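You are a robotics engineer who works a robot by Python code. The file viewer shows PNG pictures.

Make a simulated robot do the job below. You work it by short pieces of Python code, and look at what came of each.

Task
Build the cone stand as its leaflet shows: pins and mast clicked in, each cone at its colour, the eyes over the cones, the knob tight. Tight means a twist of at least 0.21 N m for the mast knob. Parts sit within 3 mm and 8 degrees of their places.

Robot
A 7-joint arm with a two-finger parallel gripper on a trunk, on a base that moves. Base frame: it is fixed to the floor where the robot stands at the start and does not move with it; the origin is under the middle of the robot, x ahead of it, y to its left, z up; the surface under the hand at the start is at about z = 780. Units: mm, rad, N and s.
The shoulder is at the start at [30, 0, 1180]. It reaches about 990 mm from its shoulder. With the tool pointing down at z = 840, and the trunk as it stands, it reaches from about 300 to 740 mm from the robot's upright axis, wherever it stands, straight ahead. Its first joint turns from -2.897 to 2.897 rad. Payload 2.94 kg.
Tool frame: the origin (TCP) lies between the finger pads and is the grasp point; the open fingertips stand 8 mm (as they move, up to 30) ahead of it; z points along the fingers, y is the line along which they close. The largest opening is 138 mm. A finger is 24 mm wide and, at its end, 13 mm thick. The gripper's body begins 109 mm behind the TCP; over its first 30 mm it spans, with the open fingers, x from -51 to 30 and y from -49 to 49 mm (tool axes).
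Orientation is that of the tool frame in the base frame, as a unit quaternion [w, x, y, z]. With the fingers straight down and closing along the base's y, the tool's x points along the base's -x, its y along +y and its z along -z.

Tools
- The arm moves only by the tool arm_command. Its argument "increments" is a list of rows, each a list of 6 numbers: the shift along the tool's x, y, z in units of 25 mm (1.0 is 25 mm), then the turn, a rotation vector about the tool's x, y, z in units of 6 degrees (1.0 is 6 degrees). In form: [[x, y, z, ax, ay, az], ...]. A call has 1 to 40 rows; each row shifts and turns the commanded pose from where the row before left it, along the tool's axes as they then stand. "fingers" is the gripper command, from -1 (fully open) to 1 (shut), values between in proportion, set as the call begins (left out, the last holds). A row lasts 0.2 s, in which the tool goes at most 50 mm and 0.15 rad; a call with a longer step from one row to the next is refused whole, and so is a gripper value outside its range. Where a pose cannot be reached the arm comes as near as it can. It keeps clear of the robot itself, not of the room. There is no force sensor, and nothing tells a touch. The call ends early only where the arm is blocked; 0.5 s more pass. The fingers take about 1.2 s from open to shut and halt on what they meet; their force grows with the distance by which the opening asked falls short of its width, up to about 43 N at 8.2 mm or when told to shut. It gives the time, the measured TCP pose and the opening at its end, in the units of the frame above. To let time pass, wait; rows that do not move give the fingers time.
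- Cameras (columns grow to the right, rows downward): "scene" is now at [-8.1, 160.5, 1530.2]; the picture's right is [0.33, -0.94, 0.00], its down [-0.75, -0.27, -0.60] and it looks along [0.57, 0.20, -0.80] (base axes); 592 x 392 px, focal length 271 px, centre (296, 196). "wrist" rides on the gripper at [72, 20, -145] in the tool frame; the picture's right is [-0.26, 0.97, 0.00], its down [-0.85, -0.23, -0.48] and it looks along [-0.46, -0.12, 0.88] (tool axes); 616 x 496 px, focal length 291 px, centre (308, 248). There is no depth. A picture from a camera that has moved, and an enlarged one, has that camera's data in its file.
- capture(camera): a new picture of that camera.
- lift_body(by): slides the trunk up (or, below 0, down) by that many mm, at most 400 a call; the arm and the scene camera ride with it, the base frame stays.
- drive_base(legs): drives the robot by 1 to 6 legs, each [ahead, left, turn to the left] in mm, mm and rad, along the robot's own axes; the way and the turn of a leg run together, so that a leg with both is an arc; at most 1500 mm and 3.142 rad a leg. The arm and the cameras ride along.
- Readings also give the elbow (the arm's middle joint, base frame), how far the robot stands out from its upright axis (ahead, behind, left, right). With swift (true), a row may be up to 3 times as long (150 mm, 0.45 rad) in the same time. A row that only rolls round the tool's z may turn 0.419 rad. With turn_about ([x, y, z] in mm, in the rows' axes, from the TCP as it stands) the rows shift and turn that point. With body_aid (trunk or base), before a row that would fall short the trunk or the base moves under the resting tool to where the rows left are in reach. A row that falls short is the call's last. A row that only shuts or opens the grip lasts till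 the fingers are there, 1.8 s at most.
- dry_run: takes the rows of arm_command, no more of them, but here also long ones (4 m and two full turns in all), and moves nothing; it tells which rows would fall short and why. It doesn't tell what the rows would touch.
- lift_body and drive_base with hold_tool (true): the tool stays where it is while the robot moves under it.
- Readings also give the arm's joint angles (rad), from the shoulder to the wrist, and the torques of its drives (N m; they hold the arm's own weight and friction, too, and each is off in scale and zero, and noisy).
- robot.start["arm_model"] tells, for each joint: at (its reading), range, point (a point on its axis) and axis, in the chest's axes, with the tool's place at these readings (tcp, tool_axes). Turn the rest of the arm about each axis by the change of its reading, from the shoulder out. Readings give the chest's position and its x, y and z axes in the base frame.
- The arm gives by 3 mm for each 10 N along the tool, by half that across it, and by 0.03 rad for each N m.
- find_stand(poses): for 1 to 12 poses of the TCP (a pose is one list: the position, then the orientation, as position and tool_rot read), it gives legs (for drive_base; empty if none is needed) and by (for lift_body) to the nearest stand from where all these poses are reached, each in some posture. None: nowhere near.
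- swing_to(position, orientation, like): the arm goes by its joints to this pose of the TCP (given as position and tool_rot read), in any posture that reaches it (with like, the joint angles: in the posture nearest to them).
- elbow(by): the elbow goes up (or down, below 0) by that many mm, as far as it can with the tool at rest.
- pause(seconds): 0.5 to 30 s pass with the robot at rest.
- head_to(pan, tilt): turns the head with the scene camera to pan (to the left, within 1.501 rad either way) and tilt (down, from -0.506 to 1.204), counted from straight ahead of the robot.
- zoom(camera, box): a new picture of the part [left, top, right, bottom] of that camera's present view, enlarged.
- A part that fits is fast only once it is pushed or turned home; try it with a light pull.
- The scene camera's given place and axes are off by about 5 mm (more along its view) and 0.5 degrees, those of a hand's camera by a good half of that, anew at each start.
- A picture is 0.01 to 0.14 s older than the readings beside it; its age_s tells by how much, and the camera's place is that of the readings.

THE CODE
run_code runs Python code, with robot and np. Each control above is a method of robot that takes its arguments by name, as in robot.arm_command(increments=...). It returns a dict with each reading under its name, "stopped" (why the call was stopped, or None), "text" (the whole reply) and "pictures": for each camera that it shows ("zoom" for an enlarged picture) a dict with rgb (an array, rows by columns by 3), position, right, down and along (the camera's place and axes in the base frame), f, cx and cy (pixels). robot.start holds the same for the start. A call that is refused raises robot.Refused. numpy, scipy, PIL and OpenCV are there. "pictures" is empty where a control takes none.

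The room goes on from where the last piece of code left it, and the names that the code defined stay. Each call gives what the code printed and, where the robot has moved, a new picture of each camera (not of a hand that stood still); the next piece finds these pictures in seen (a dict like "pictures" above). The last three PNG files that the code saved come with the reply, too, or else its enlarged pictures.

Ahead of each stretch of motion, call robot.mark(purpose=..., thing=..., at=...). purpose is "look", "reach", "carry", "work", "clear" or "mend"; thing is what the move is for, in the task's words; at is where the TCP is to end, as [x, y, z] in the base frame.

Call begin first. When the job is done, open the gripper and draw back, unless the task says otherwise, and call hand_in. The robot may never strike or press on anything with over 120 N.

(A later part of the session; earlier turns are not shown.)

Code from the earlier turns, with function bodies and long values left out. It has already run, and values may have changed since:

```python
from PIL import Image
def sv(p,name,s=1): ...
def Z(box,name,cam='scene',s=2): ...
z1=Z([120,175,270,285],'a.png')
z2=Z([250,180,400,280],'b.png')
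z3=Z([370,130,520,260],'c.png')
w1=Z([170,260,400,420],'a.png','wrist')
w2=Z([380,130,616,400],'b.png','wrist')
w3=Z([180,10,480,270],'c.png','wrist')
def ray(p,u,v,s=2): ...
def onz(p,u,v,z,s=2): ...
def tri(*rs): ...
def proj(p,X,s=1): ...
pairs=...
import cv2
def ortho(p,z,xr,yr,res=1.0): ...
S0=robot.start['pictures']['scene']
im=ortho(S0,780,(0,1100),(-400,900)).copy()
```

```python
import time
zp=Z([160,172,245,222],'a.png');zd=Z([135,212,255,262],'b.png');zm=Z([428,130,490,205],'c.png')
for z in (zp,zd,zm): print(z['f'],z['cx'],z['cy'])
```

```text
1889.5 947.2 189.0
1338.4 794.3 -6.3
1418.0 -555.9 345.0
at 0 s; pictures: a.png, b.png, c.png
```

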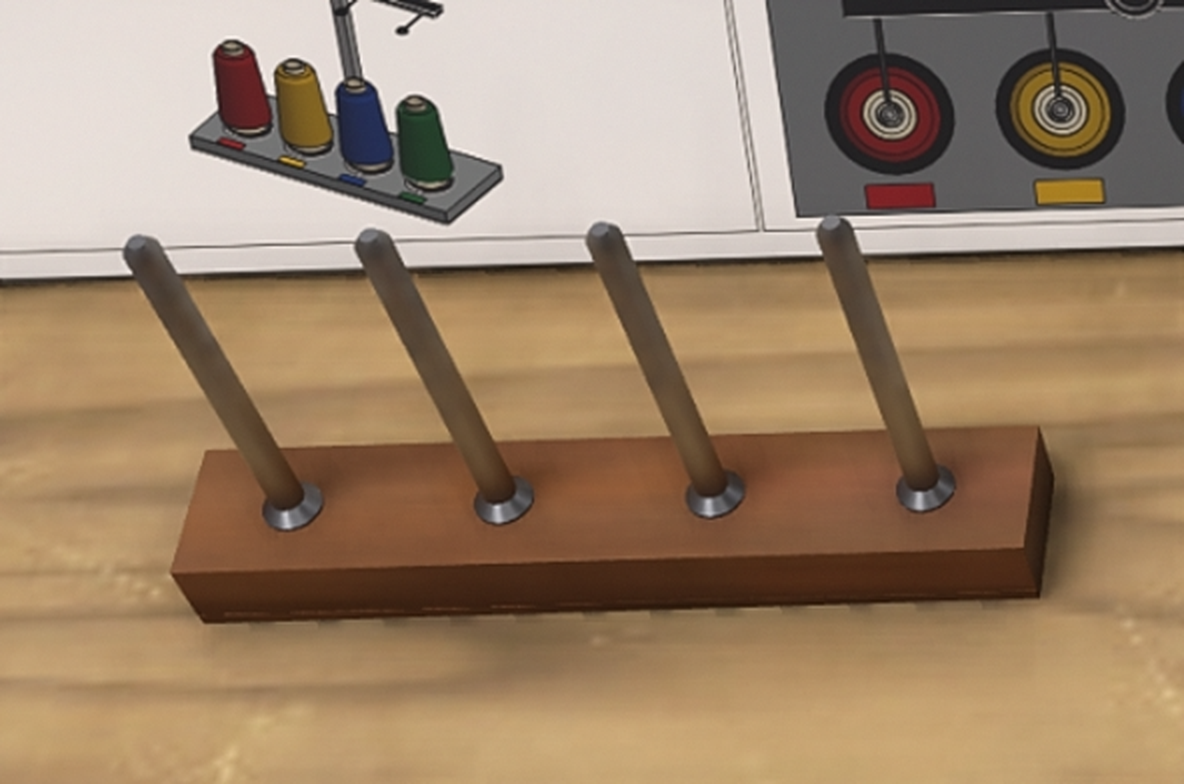

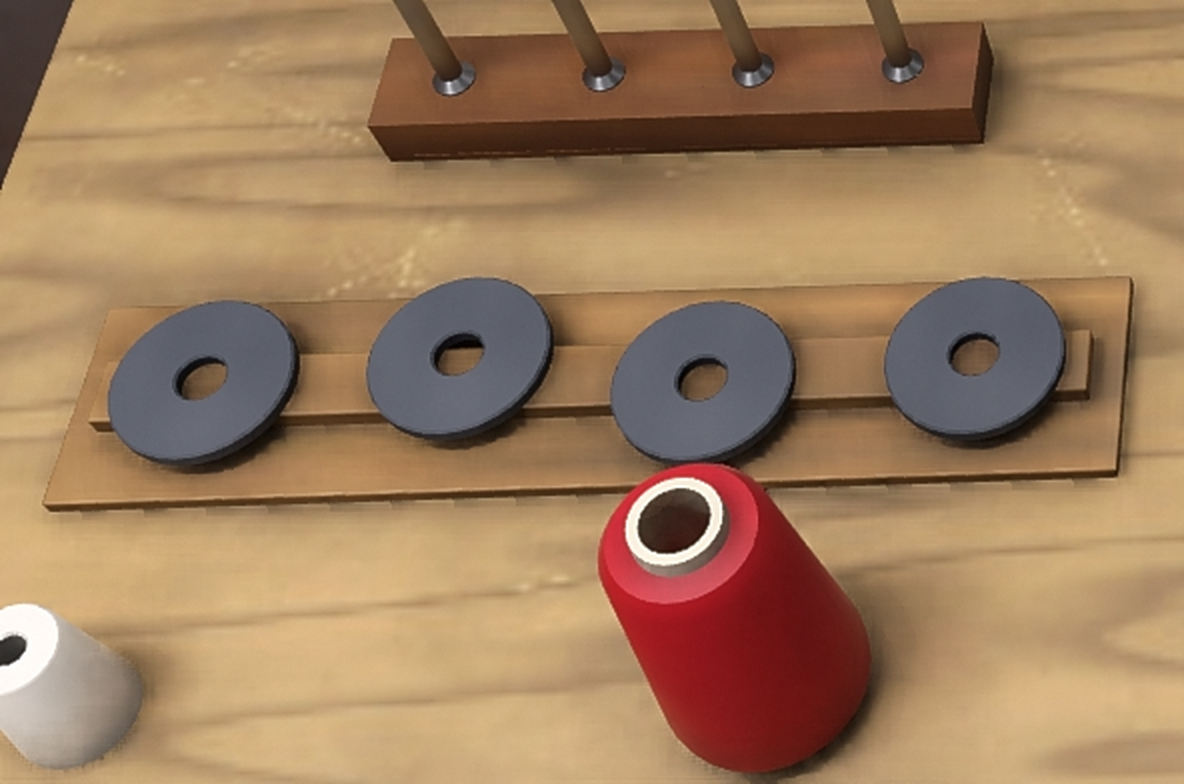

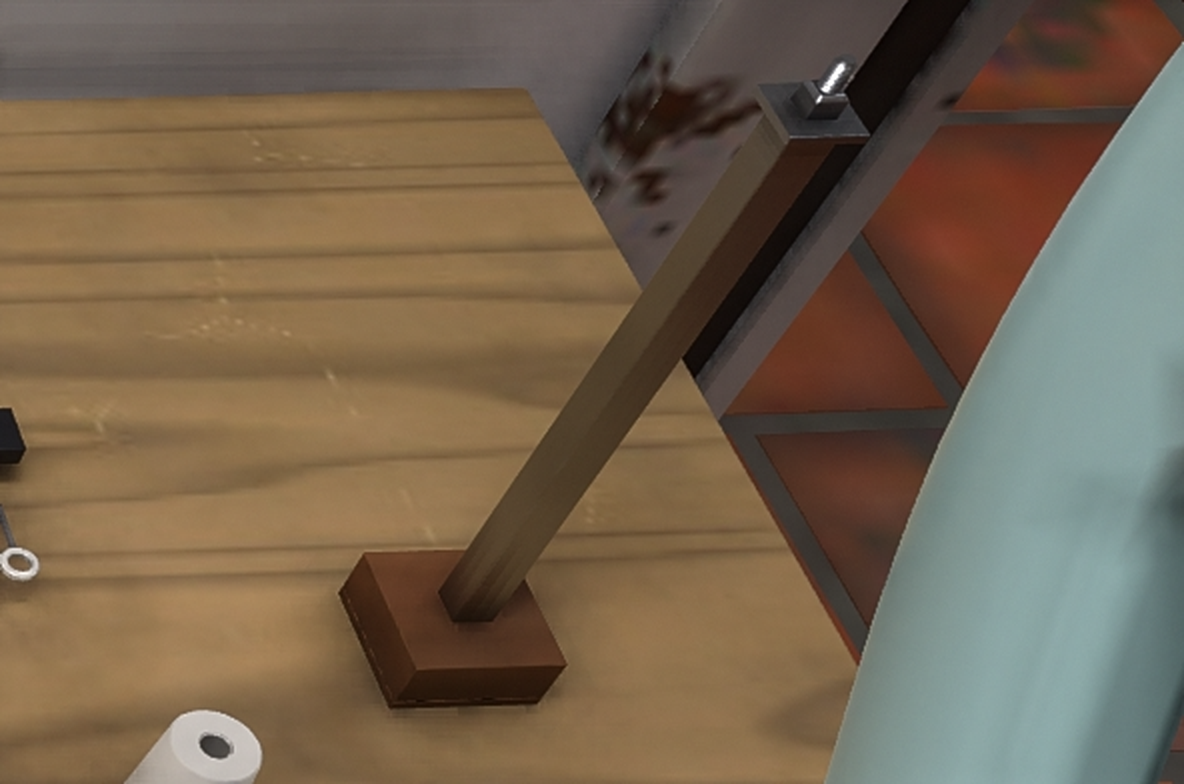

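```python
def height(p,u,v,xy,s=2):
    o,d=ray(p,u,v,s); t=((np.array(xy[:2])-o[:2])@d[:2])/(d[:2]@d[:2]); X=o+t*d
    return X,np.linalg.norm(X[:2]-np.array(xy[:2]))
b=onz(zp,204,622,780);print('block corner',b,height(zp,172,573,b))
b=onz(zp,1040,597,780);print('block corner',b,height(zp,1025,547,b))
zb=800
for bs,tp in [((293,506),(139,244)),((504,499),(371,238)),((715,493),(602,231)),((926,487),(833,224))]:
    b=onz(zp,*bs,zb);print('pin',b,height(zp,*tp,b))
print('collar',np.linalg.norm(onz(zp,897,489,zb)-onz(zp,956,486,zb)))
b=onz(zm,390,708,780);print('mast block',b,height(zm,415,669,b))
c=[onz(zm,*q,801) for q in [(453,621),(493,621),(439,596)]];print(c,np.linalg.norm(c[0]-c[1]),np.linalg.norm(c[0]-c[2]))
mc=(c[1]+c[2])/2;print('mast',mc,height(zm,813,110,mc),height(zm,826,88,mc),height(zm,845,63,mc))
zf=height(zm,813,110,mc)[0][2]
f=[onz(zm,*q,zf) for q in [(758,85),(788,138),(869,136)]];print(f,np.linalg.norm(f[0]-f[1]),np.linalg.norm(f[2]-f[1]))
b=onz(z2,100,647,780);print('plate',b,height(z2,97,627,b))
b=onz(z2,1001,617,780);print('plate',b,height(z2,1010,596,b))
for q in [(202,378),(459,354),(702,379),(974,354)]: print('disc',onz(zd,*q,797))
print(np.linalg.norm(onz(zd,885,362,797)-onz(zd,1064,346,797)),np.linalg.norm(onz(zd,947,356,797)-onz(zd,1000,352,797)))
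b=onz(z1,722,648,780);print('red',b,height(z1,652,535,b))
b=onz(z3,484,688,780);print('blue',b,height(z3,563,589,b))
b=onz(z2,128,253,780);print('adA',b,height(z2,118,195,b))
print('hole d',np.linalg.norm(onz(w3,861,315,797)-onz(w3,891,315,797)),'sq',np.linalg.norm(onz(w3,628,697,797)-onz(w3,652,680,797)))
```

```text
block corner [324.27 704.   780.  ] (array([324.22, 704.03, 800.74]), np.float64(0.05870789994229989))
block corner [396.97 520.29 780.  ] (array([397.14, 520.1 , 800.86]), np.float64(0.25633307149878126))
pin [350.35 688.97 800.  ] (array([350.3 , 689.01, 898.04]), np.float64(0.06348192981465252))
pin [368.77 643.09 800.  ] (array([368.7 , 643.14, 897.61]), np.float64(0.08339670200825623))
pin [386.98 596.94 800.  ] (array([386.92, 596.99, 897.86]), np.float64(0.07391700181085714))
pin [405.23 550.68 800.  ] (array([405.18, 550.73, 898.12]), np.float64(0.07631581481391315))
collar 13.881032280328672
mast block [ 685.44 -119.6   780.  ] (array([ 685.67, -119.03,  800.6 ]), np.float64(0.6147858209457097))
[array([ 710.35, -130.08,  801.  ]), array([ 714.74, -142.47,  801.  ]), array([ 719.94, -125.51,  801.  ])] 13.13822467739066 10.619057199781041
mast [ 717.34 -133.99  801.  ] (array([ 717.8 , -132.86, 1014.64]), np.float64(1.2182176929869912)) (array([ 717.99, -132.39, 1022.02]), np.float64(1.7266335843179754)) (array([ 717.88, -132.64, 1030.76]), np.float64(1.455081007361074))
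[array([ 723.68, -119.29, 1014.64]), array([ 703.58, -125.98, 1014.64]), array([ 711.67, -146.44, 1014.64])] 21.185962216189008 21.997853950862627
plate [263.84 361.64 780.  ] (array([264.23, 361.12, 797.54]), np.float64(0.6540885438909467))
plate [388.15  46.81 780.  ] (array([388.39,  47.67, 797.39]), np.float64(0.8912952942515107))
disc [228.54 699.46 797.  ]
disc [262.34 629.38 797.  ]
disc [279.92 553.51 797.  ]
disc [315.9  478.32 797.  ]
55.2154569666402 16.359625194077974
red [206.75 491.43 780.  ] (array([206.53, 491.57, 883.85]), np.float64(0.25860010744874096))
blue [486.99 -89.21 780.  ] (array([487.5 , -88.19, 876.97]), np.float64(1.138376624008802))
adA [429.53 421.86 780.  ] (array([429.38, 422.12, 822.59]), np.float64(0.2946687500607855))
hole d 8.95749852723215 sq 10.100480258675745
at 0 s; pictures: none, as the robot has not moved
```

```python
from scipy.spatial.transform import Rotation as Rot
TH=np.radians(21.4)
def Rdown(yaw):
    return Rot.from_euler('z',yaw).as_matrix()@np.diag([-1.,1,-1])
def quat(R):
    q=Rot.from_matrix(R).as_quat(); return [float(q[3]),float(q[0]),float(q[1]),float(q[2])]
def Rq(q): return Rot.from_quat([q[1],q[2],q[3],q[0]]).as_matrix()
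print('yellow',onz(w2,508,812,780),'green',onz(w2,655,655,780),'adB',onz(w2,580,430,780),'adC',onz(z3,433,470,780),'adD',onz(z1,215,665,780),'knob',onz(z3,310,657,795), 'bar',onz(z3,123,252,800))
P={'pin1':(350,689,930),'disc1':(228,699,815),'adD':(130,680,830),'yel':(*onz(w2,508,812,780)[:2],900),'gr':(*onz(w2,655,655,780)[:2],900),'mast':(717,-134,1050),'h1':(327,338,830),'h2':(357,263,830),'h3':(386,189,830),'h4':(415,115,830),'h3hi':(386,189,1060),'sq':(425,248,1070)}
print(robot.find_stand(poses=[list(map(float,p))+quat(Rdown(TH)) for p in P.values()])['text'])
for st in [(0,0),(40,60),(60,60),(60,80),(80,70)]:
    sh=np.array([st[0]+30,st[1],1180])
    print(st,{k:int(np.linalg.norm(np.array(p)+[0,0,272]-sh)) for k,p in P.items()})
Z([290,300,450,392],'a.png');Z([0,0,280,130],'b.png','wrist');Z([270,120,390,220],'c.png')
```

```text
yellow [773.47 332.71 780.  ] green [686.27 408.65 780.  ] adB [554.14 381.46 780.  ] adC [616.96 -54.5  780.  ] adD [131.79 681.23 780.  ] knob [465.76  -0.67 795.  ] bar [702.21 138.82 800.  ]
legs: None
by: None
(0, 0) {'pin1': 760, 'disc1': 732, 'adD': 691, 'yel': 814, 'gr': 773, 'mast': 714, 'h1': 456, 'h2': 426, 'h3': 410, 'h4': 409, 'h3hi': 430, 'sq': 493}
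(40, 60) {'pin1': 688, 'disc1': 664, 'adD': 627, 'yel': 754, 'gr': 708, 'mast': 690, 'h1': 386, 'h2': 360, 'h3': 350, 'h4': 357, 'h3hi': 373, 'sq': 433}
(60, 60) {'pin1': 680, 'disc1': 660, 'adD': 626, 'yel': 735, 'gr': 690, 'mast': 671, 'h1': 373, 'h2': 344, 'h3': 332, 'h4': 338, 'h3hi': 356, 'sq': 416}
(60, 80) {'pin1': 662, 'disc1': 640, 'adD': 606, 'yel': 728, 'gr': 680, 'mast': 677, 'h1': 358, 'h2': 332, 'h3': 324, 'h4': 336, 'h3hi': 350, 'sq': 408}
(80, 70) {'pin1': 664, 'disc1': 646, 'adD': 615, 'yel': 713, 'gr': 668, 'mast': 655, 'h1': 353, 'h2': 323, 'h3': 310, 'h4': 318, 'h3hi': 336, 'sq': 396}
at 0 s; pictures: scene, wrist, a.png, b.png, c.png
```

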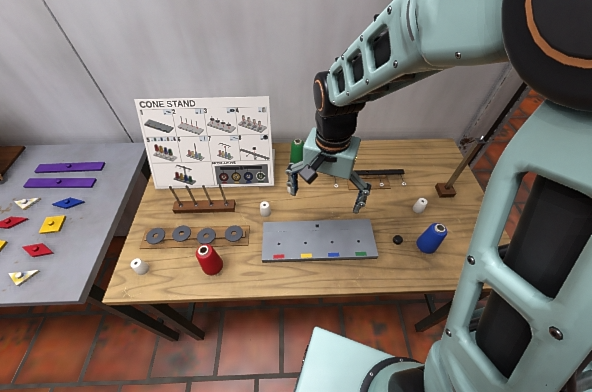

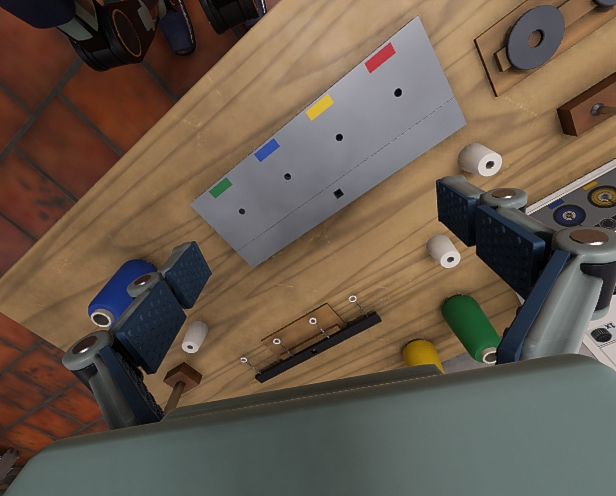

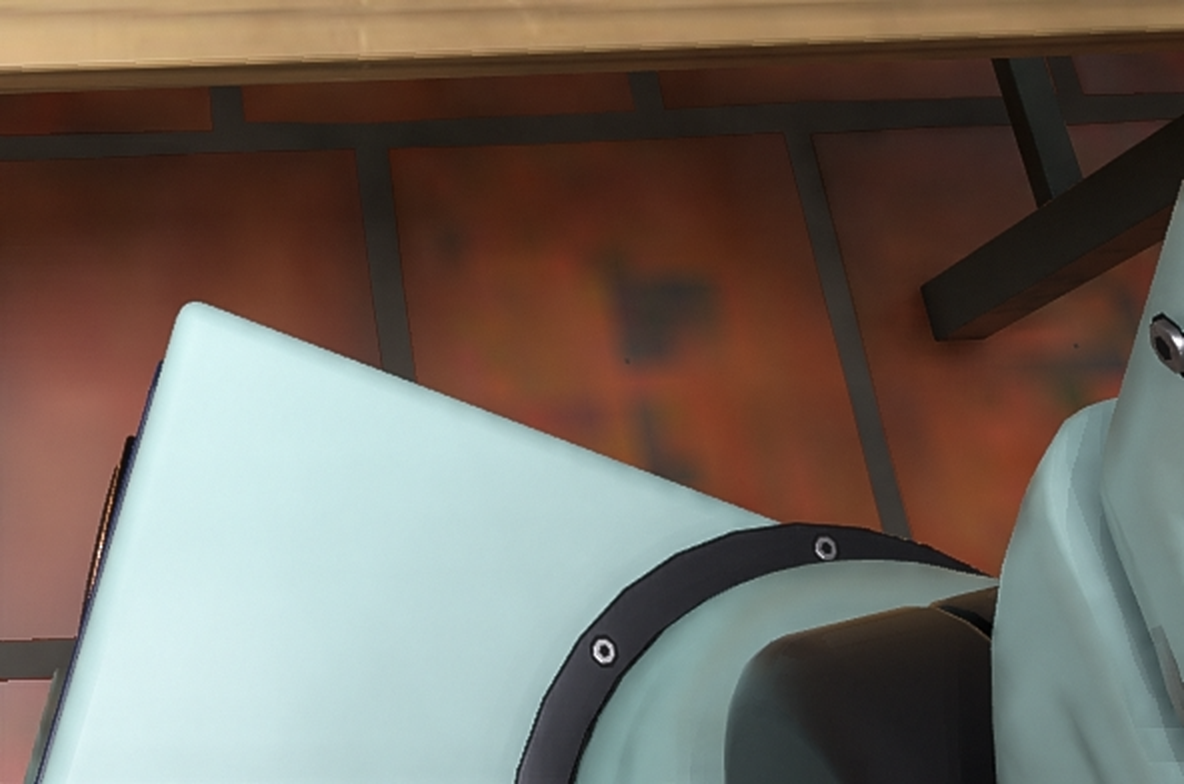

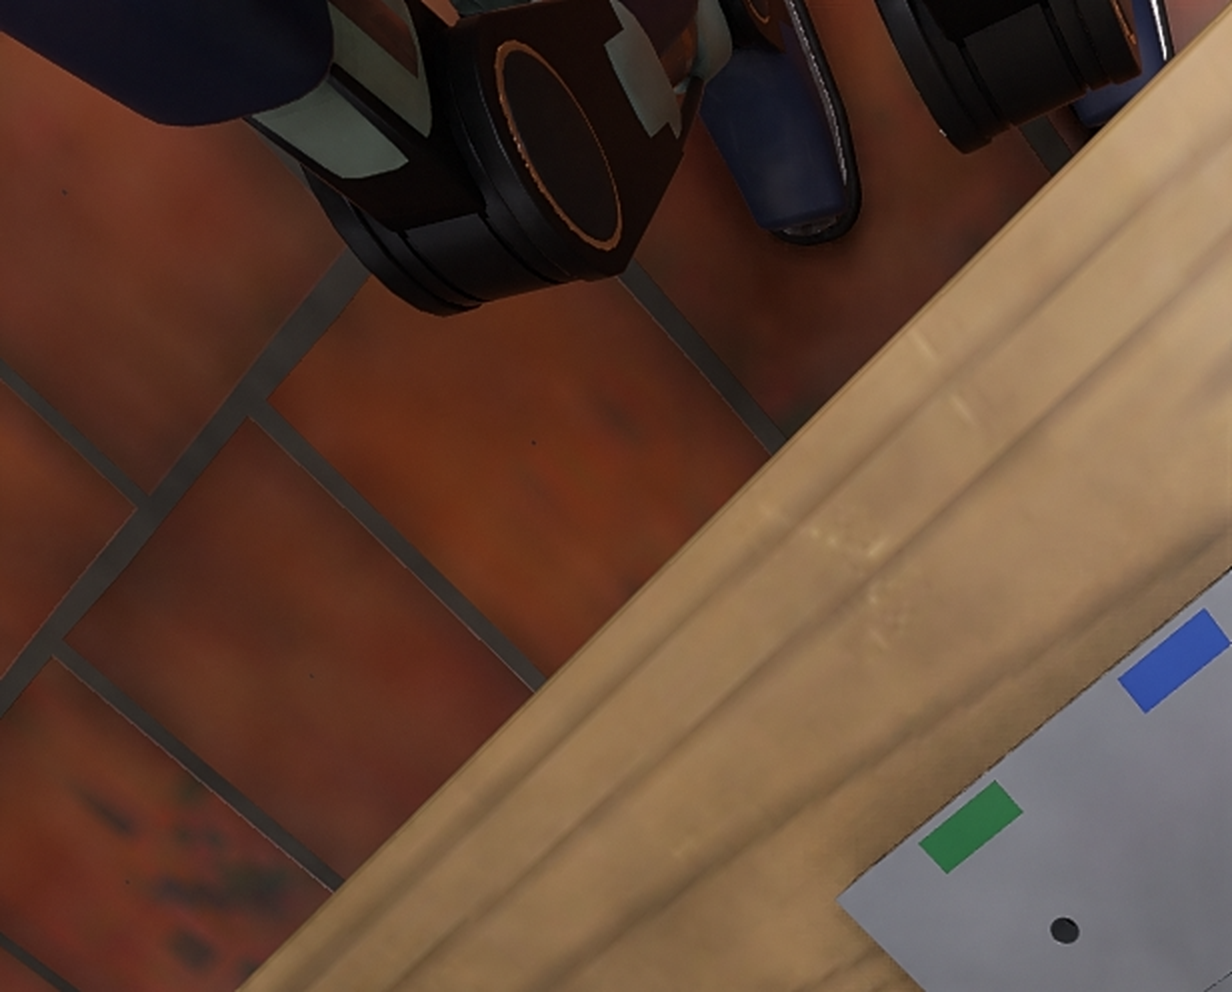

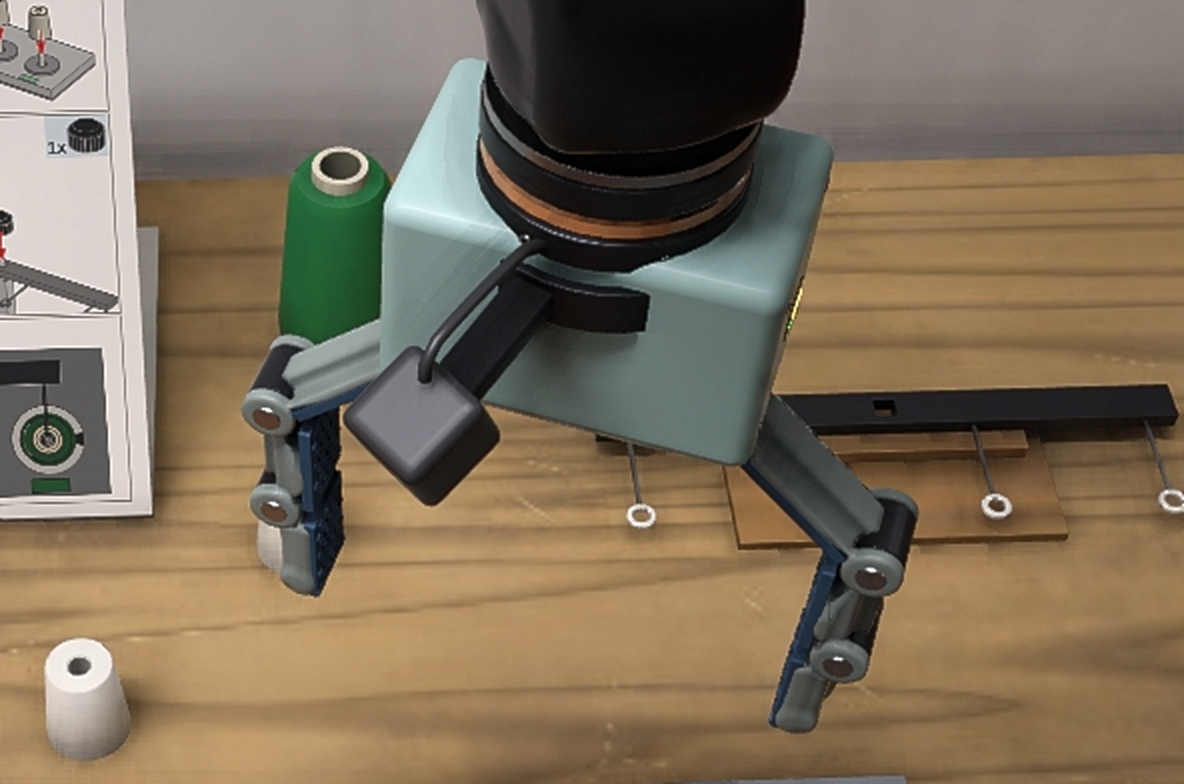

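```python
zk=robot.zoom(camera='wrist',box=[0,0,280,130])['pictures']['zoom']
for nm,q in [('hip',(200,125)),('hip2',(330,70)),('knee',(440,315)),('knee2',(620,272)),('kneeL',(970,150)),('foot',(820,245))]:
    print(nm,[onz(zk,*q,z)[:3].round() for z in (20,400,500,600,700,800)])
print('edge',onz(zk,245,990,780),onz(zk,1230,10,780))
zk2=robot.zoom(camera='scene',box=[290,300,450,392])['pictures']['zoom']
print('chest corner',[onz(zk2,190,302,z).round() for z in (900,950,1000,1040)])
print('leg R',onz(zk2,935,338,0),'leg L',onz(S0,205,338,0,1))
del P['yel']
print(robot.find_stand(poses=[list(map(float,p))+quat(Rdown(TH)) for p in P.values()])['text'])
print(robot.find_stand(poses=[[773,333,890]+quat(Rdown(TH)),[357,263,900]+quat(Rdown(TH))])['text'])
print(robot.find_stand(poses=[list(map(float,P[k]))+quat(Rdown(TH)) for k in ('pin1','disc1','adD','h1','h2','h3','h4')])['text'])
```

```text
hip [array([ -91., -521.,   20.]), array([  37., -269.,  400.]), array([  71., -202.,  500.]), array([ 104., -136.,  600.]), array([138., -70., 700.]), array([172.,  -3., 800.])]
hip2 [array([ -94., -410.,   20.]), array([  35., -194.,  400.]), array([  69., -137.,  500.]), array([103., -81., 600.]), array([137., -24., 700.]), array([171.,  33., 800.])]
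knee [array([  58., -423.,   20.]), array([ 137., -203.,  400.]), array([ 158., -145.,  500.]), array([179., -87., 600.]), array([199., -29., 700.]), array([220.,  29., 800.])]
knee2 [array([  70., -274.,   20.]), array([ 145., -103.,  400.]), array([165., -58., 500.]), array([184., -13., 600.]), array([204.,  32., 700.]), array([224.,  77., 800.])]
kneeL [array([70., 13., 20.]), array([145.,  90., 400.]), array([165., 110., 500.]), array([184., 130., 600.]), array([204., 150., 700.]), array([224., 170., 800.])]
foot [array([  94., -119.,   20.]), array([161.,   1., 400.]), array([179.,  32., 500.]), array([196.,  64., 600.]), array([214.,  95., 700.]), array([232., 127., 800.])]
edge [ 368.04 -160.61  780.  ] [211.16 236.64 780.  ]
chest corner [array([125., 163., 900.]), array([115., 163., 950.]), array([ 104.,  163., 1000.]), array([  96.,  163., 1040.])]
leg R [ 466.32 -326.45    0.  ] leg L [ 78.65 680.4    0.  ]
legs: [[75.0, 75.0, 0.0]]
by: 0.0
legs: [[150.0, 0.0, 0.0], [0.0, 0.0, 0.262]]
by: 0.0
legs: [[0.0, 225.0, 0.0]]
by: 0.0
at 0 s; pictures: scene, wrist, 022_zoom.png, 023_zoom.png
```

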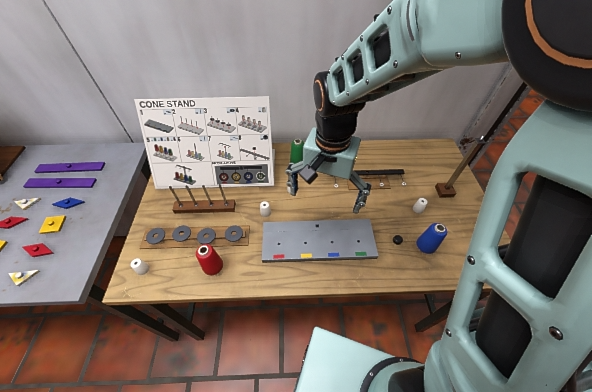

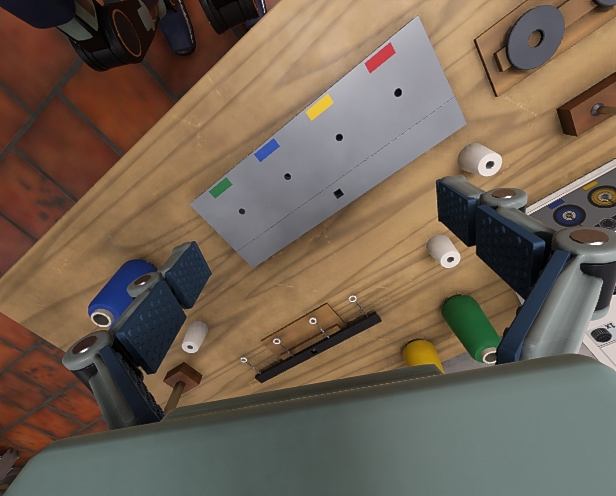

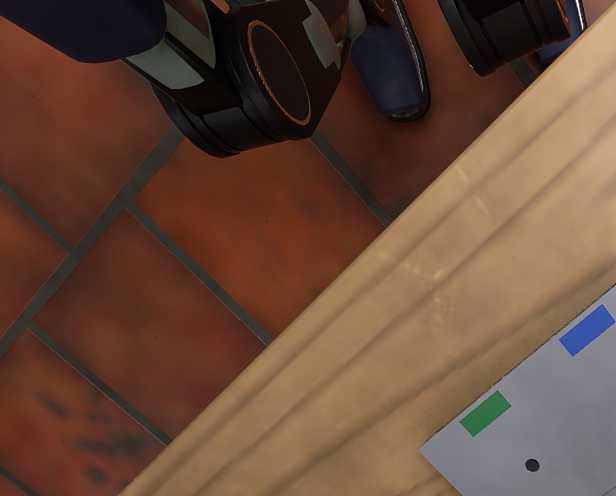

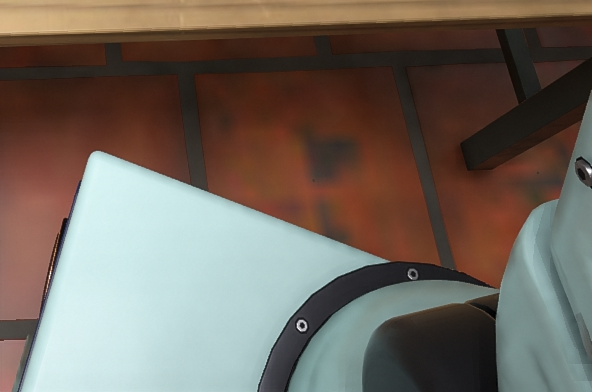

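```python
import pickle
SZ={'scene':(592,392),'wrist':(616,496)}
def mosaic(cam,n=4):
    W,H=SZ[cam];w,h=W//n,H//n
    out=np.zeros((H*n,W*n,3),np.uint8)
    for i in range(n):
        for j in range(n):
            z=robot.zoom(camera=cam,box=[j*w,i*h,(j+1)*w,(i+1)*h])['pictures']['zoom']
            out[i*H:(i+1)*H,j*W:(j+1)*W]=z['rgb']
            if i==0 and j==0: p=dict(z)
    p['rgb']=out;p['cam']=cam
    return p
t=time.time()
VIEWS={}
VIEWS['s0']=mosaic('scene');VIEWS['w0']=mosaic('wrist')
print(time.time()-t,{k:v for k,v in VIEWS['w0'].items() if k!='rgb'})
r=robot.capture(camera='wrist');print(r['text'])
Image.fromarray(VIEWS['w0']['rgb']).resize((1232,992),Image.LANCZOS).save('a.png')
```

```text
20.870180130004883 {'position': array([ 297.6,  244.3, 1172.8]), 'right': array([ 0.26,  0.96, -0.  ]), 'down': array([ 0.85, -0.23,  0.48]), 'along': array([ 0.46, -0.13, -0.88]), 'f': 1163.6, 'cx': 1232.0, 'cy': 992.0, 'age_s': 0.126, 'cam': 'wrist'}
taken
at 0 s; pictures: a.png
```

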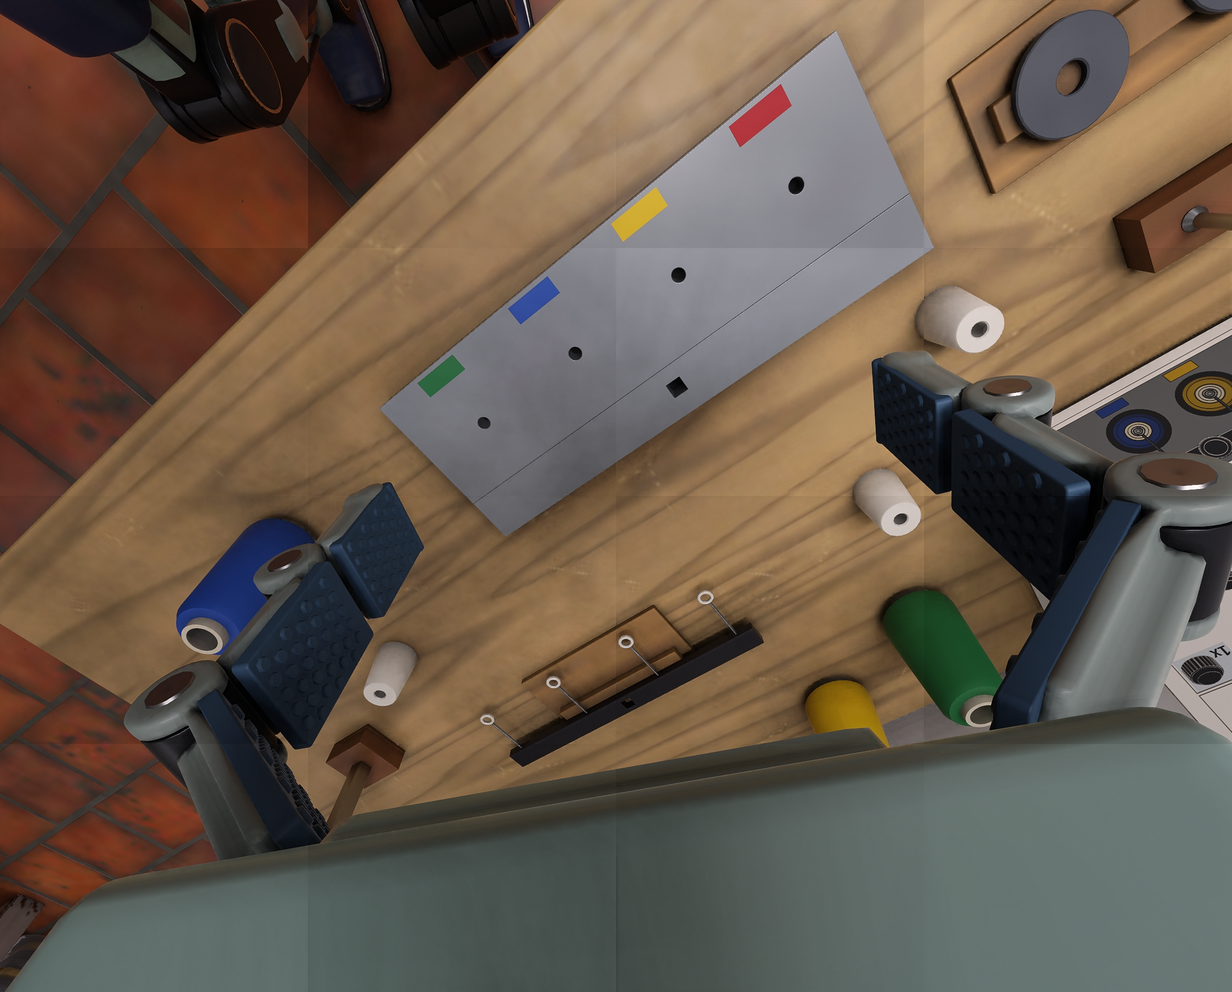

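```python
LOG=[]
def rep(r):
    LOG.append({k:v for k,v in r.items() if k!='pictures'})
    print(r['text'])
VIEWS['s0']['r']=VIEWS['w0']['r']={k:v for k,v in robot.start.items() if k!='pictures'}
robot.mark(purpose='reach',thing='pin',at=[315,413,1027])
r=robot.drive_base(legs=[[65,58,0.373]]);rep(r)
r=robot.head_to(pan=0.0,tilt=0.98);rep(r)
```

```text
clock: 1.6
position: [314.5, 411.8, 1027.5]
tool_rot: [0.0, -0.187, 0.982, 0.0]
grip_width: 137.9
joint angles: [-0.534, 0.274, 0.056, 2.059, -0.021, 0.808, 0.602]
joint torques: [0.94, -14.06, 0.54, -6.08, 0.03, -0.2, -0.01]
elbow: [159.2, 184.9, 1514.5]
trunk travel left (down, up): [-400.0, 54.0]
robot x, y, heading: [54.3, 69.0, 0.375]
stands out: [423.0, 283.0, 317.0, 283.0]
chest position: [52.2, 67.6, 1179.5]
chest axes: [[0.9296, 0.3685, 0.0001], [-0.3685, 0.9296, 0.0002], [0.0, -0.0002, 1.0]]
head pan, tilt: [0.34, 0.923]
clock: 2.9
position: [315.0, 412.6, 1027.5]
tool_rot: [0.0, -0.187, 0.982, 0.0]
grip_width: 137.9
joint angles: [-0.532, 0.274, 0.056, 2.059, -0.021, 0.808, 0.6]
joint torques: [0.45, -13.41, 0.19, -6.45, -0.09, -0.1, 0.04]
elbow: [159.2, 184.9, 1514.5]
trunk travel left (down, up): [-400.0, 54.0]
robot x, y, heading: [54.5, 69.3, 0.375]
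stands out: [423.0, 283.0, 317.0, 283.0]
chest position: [52.4, 68.0, 1179.5]
chest axes: [[0.9295, 0.3689, 0.0], [-0.3689, 0.9295, 0.0], [0.0, 0.0, 1.0]]
head pan, tilt: [-0.002, 0.981]
at 3 s; pictures: scene, wrist
```

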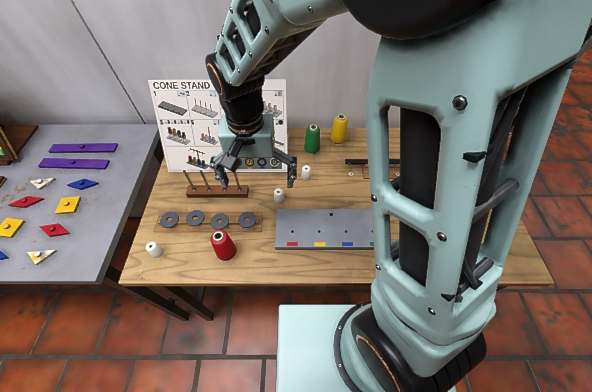

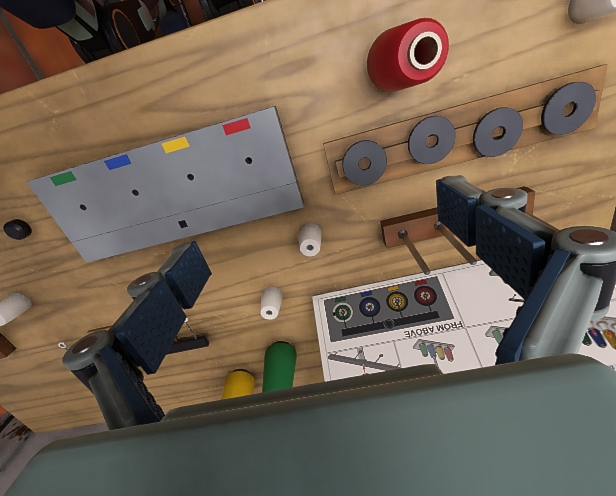

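```python
def snap(tag,cams=('wrist','scene'),n=4):
    for c in cams:
        v=mosaic(c,n); v['r']=LOG[-1]; VIEWS[c[0]+tag]=v
snap('1')
from scipy import ndimage as ndi
def patch(p,X,r,res=0.15,th=0):
    g=np.arange(-r,r+res/2,res);A,B=np.meshgrid(-g,-g,indexing='ij')
    c,s=np.cos(th),np.sin(th)
    Pw=np.stack([X[0]+c*A-s*B,X[1]+s*A+c*B,np.full_like(A,X[2])],-1)
    uv=proj(p,Pw)-0.5
    return cv2.remap(p['rgb'],uv[...,0].astype(np.float32),uv[...,1].astype(np.float32),cv2.INTER_LINEAR),Pw
def blob(p,X,r,mode='dark',amin=20,amax=1e9,res=0.15):
    X=np.array(X,float)
    for it in range(2):
        im,Pw=patch(p,X,r,res); f=im.astype(float)
        if mode=='dark': sc=-f.mean(-1)
        elif mode=='bright': sc=f.min(-1)
        elif mode=='sat': sc=np.linalg.norm(f-np.median(np.concatenate([f[0],f[-1],f[:,0],f[:,-1]]),0),axis=-1)
        sc=ndi.gaussian_filter(sc,1)
        u8=np.uint8(255*(sc-sc.min())/(np.ptp(sc)+1e-9))
        t,_=cv2.threshold(u8,0,255,cv2.THRESH_OTSU)
        m=ndi.binary_fill_holes(u8>t);lab,n=ndi.label(m);best=None
        for k in range(1,n+1):
            mk=lab==k;a=mk.sum()*res*res
            if a<amin or a>amax: continue
            if it==1 and (mk[0].any() or mk[-1].any() or mk[:,0].any() or mk[:,-1].any()): continue
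            c=Pw[mk].mean(0);d=np.linalg.norm(c-X)
            if best is None or d<best[0]: best=(d,c,a)
        if best is None: return None
        X=best[1]
    return X,best[2]
LM={'h1':([327,338,798],12,'dark',40,90),'h2':([357,263,798],12,'dark',40,90),'h3':([386,189,798],12,'dark',40,90),'h4':([415,115,798],12,'dark',40,90),'sq':([425,248,798],14,'dark',70,150)}
n_=np.array([np.cos(TH),np.sin(TH),0]);b_=np.array([-np.sin(TH),np.cos(TH),0]);ez=np.array([0,0,1.])
for i in range(4): LM['l%d'%(i+1)]=(np.array(LM['h%d'%(i+1)][0])-42*n_,24,'sat',280,500)
LM['adA']=([429,426,823],9,'dark',30,110);LM['adB']=([553,379,823],9,'dark',30,110);LM['adC']=([615,-54,823],9,'dark',30,110);LM['adD']=([131,681,823],9,'dark',30,110)
for k,v in VIEWS.items():
    print(k,v['position'])
    for nm,(X,r_,md,a0,a1) in LM.items():
        o=blob(v,X,r_,md,a0,a1)
        print('   ',nm,None if o is None else (o[0],round(o[1],1)))
Image.fromarray(VIEWS['w1']['rgb']).resize((1232,992),Image.LANCZOS).save('a.png')
Image.fromarray(VIEWS['s1']['rgb'][380:1200,480:1600]).save('b.png')
```

```text
s0 [  -8.1  160.5 1530.2]
    h1 (array([328.13, 333.61, 798.  ]), np.float64(56.3))
    h2 (array([357.36, 259.66, 798.  ]), np.float64(56.0))
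    h3 (array([386.63, 185.59, 798.  ]), np.float64(57.1))
    h4 (array([415.92, 111.59, 798.  ]), np.float64(56.6))
    sq (array([425.6, 243.7, 798. ]), np.float64(110.2))
    l1 (array([290.43, 318.65, 798.  ]), np.float64(372.0))
    l2 (array([319.65, 244.78, 798.  ]), np.float64(378.0))
    l3 (array([348.89, 170.63, 798.  ]), np.float64(370.0))
    l4 (array([378.18,  96.49, 798.  ]), np.float64(374.4))
    adA (array([428.75, 421.84, 823.  ]), np.float64(65.4))
    adB None
    adC (array([612.18, -53.24, 823.  ]), np.float64(66.7))
    adD (array([130.29, 677.13, 823.  ]), np.float64(63.0))
w0 [ 297.6  244.3 1172.8]
    h1 (array([327.03, 342.29, 798.  ]), np.float64(61.0))
    h2 (array([356.38, 267.49, 798.  ]), np.float64(60.6))
    h3 (array([385.62, 192.8 , 798.  ]), np.float64(60.1))
    h4 (array([414.88, 118.21, 798.  ]), np.float64(60.6))
    sq (array([425.11, 251.39, 798.  ]), np.float64(115.5))
    l1 (array([288.72, 327.32, 798.  ]), np.float64(384.0))
    l2 (array([318.11, 252.43, 798.  ]), np.float64(382.2))
    l3 (array([347.45, 177.65, 798.  ]), np.float64(396.2))
    l4 (array([376.78, 102.95, 798.  ]), np.float64(392.0))
    adA (array([429.19, 431.12, 823.  ]), np.float64(66.9))
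    adB (array([550.67, 381.17, 823.  ]), np.float64(66.6))
    adC None
    adD None
w1 [ 239.   406.  1171.5]
    h1 (array([324.41, 340.92, 798.  ]), np.float64(60.1))
    h2 (array([353.63, 266.57, 798.  ]), np.float64(60.1))
    h3 (array([382.77, 192.36, 798.  ]), np.float64(59.5))
    h4 (array([411.89, 118.19, 798.  ]), np.float64(59.5))
    sq (array([421.95, 250.77, 798.  ]), np.float64(114.2))
    l1 (array([286.39, 325.75, 798.  ]), np.float64(379.5))
    l2 (array([315.65, 251.34, 798.  ]), np.float64(392.2))
    l3 (array([344.88, 177.01, 798.  ]), np.float64(390.7))
    l4 (array([374.08, 102.77, 798.  ]), np.float64(389.8))
    adA (array([425.69, 429.98, 823.  ]), np.float64(65.7))
    adB (array([546.44, 380.33, 823.  ]), np.float64(65.5))
    adC None
    adD None
s1 [  -3.9  191.4 1526. ]
    h1 (array([328.01, 333.73, 798.  ]), np.float64(56.3))
    h2 (array([357.27, 259.75, 798.  ]), np.float64(57.1))
    h3 (array([386.58, 185.65, 798.  ]), np.float64(57.4))
    h4 None
    sq (array([425.52, 243.82, 798.  ]), np.float64(112.3))
    l1 (array([290.24, 318.78, 798.  ]), np.float64(373.1))
    l2 (array([319.52, 244.82, 798.  ]), np.float64(384.7))
    l3 (array([348.75, 170.62, 798.  ]), np.float64(378.2))
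    l4 None
    adA (array([428.75, 421.94, 823.  ]), np.float64(64.4))
    adB (array([549.6 , 372.81, 823.  ]), np.float64(65.1))
    adC None
    adD (array([130.07, 677.44, 823.  ]), np.float64(63.6))
at 3 s; pictures: a.png, b.png
```

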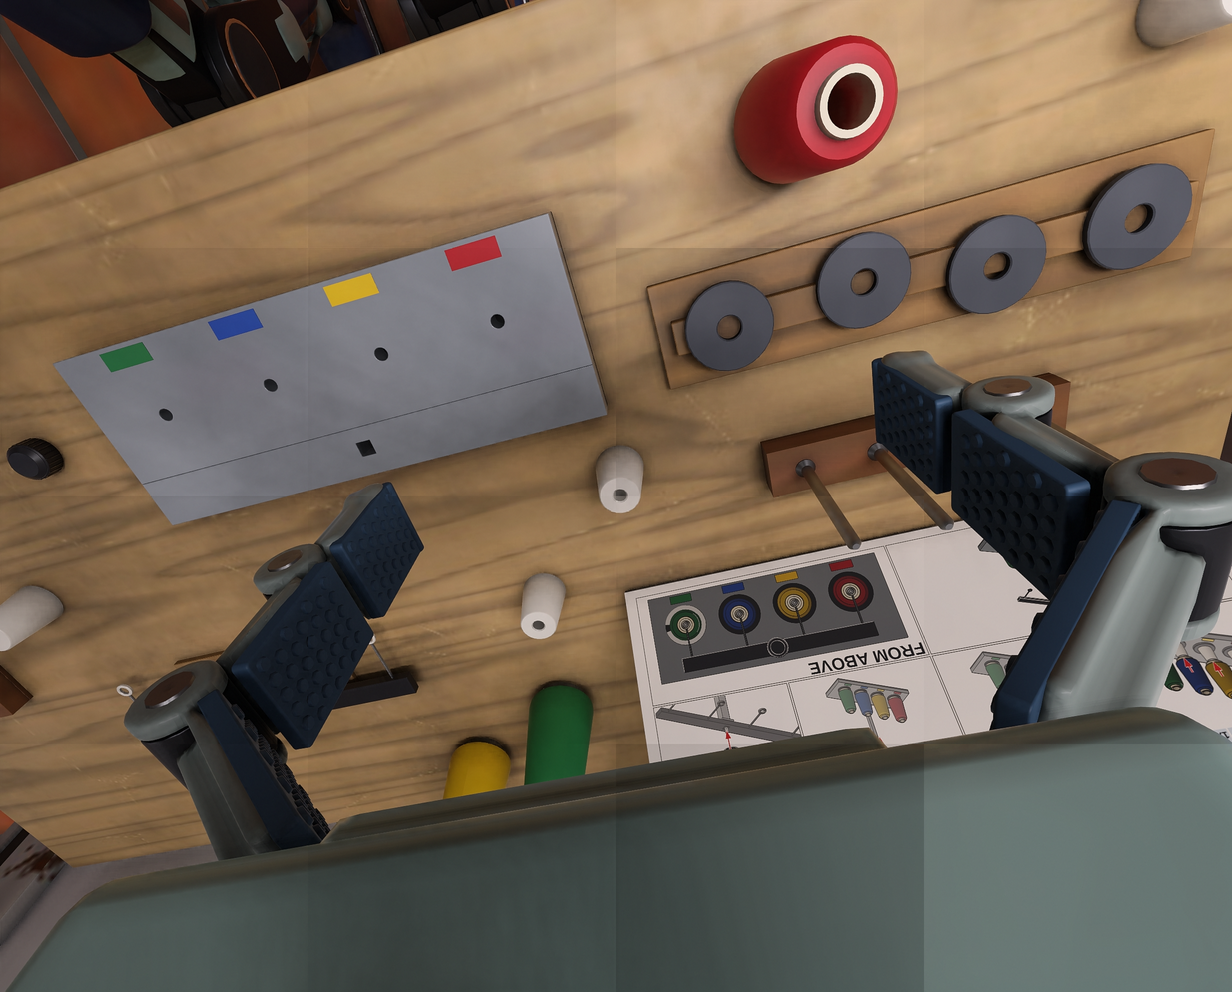

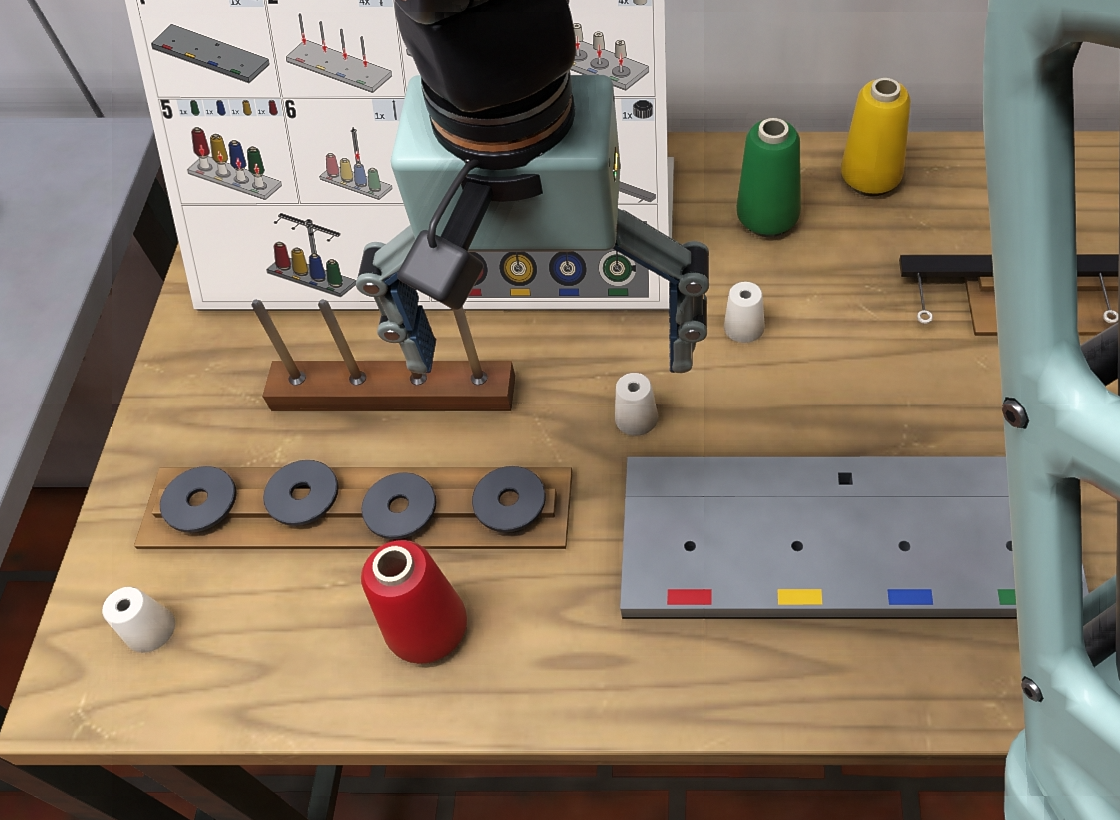

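```python
def toolpose(r): return np.array(r['position'],float),Rq(r['tool_rot'])
def camR(p): return np.stack([p['right'],p['down'],p['along']],1)
for k in ('w0','w1'):
    v=VIEWS[k];t,R=toolpose(v['r'])
    print(k,R.T@(v['position']-t));print(np.array2string(R.T@camR(v),precision=4))
def crop(v,box,name,s=3,gain=1.0,pts=None):
    im=v['rgb'][box[1]:box[3],box[0]:box[2]].astype(float)
    im=np.uint8(np.clip(255*(im/255)**(1/gain),0,255))
    im=cv2.resize(im,None,fx=s,fy=s,interpolation=cv2.INTER_CUBIC)
    if pts is not None:
        for q in np.atleast_2d(pts):
            c=((q[0]-box[0])*s-0.5,(q[1]-box[1])*s-0.5)
            cv2.circle(im,(int(round(c[0]*16)),int(round(c[1]*16))),24,(0,255,0),-1,cv2.LINE_AA,4)
    Image.fromarray(im).save(name)
crop(VIEWS['w0'],[420,940,900,1520],'a.png',2,1.8);crop(VIEWS['w0'],[1700,680,2240,1240],'b.png',2,1.8)
```

```text
w0 [  72.1   19.4 -145.3]
[[-0.2635 -0.8479 -0.4599]
 [ 0.9647 -0.2314 -0.1261]
 [ 0.0005 -0.4769  0.879 ]]
w1 [  73.11   21.79 -144.  ]
[[-0.2616 -0.8486 -0.46  ]
 [ 0.9652 -0.23   -0.1245]
 [-0.0002 -0.4764  0.8792]]
at 3 s; pictures: a.png, b.png
```

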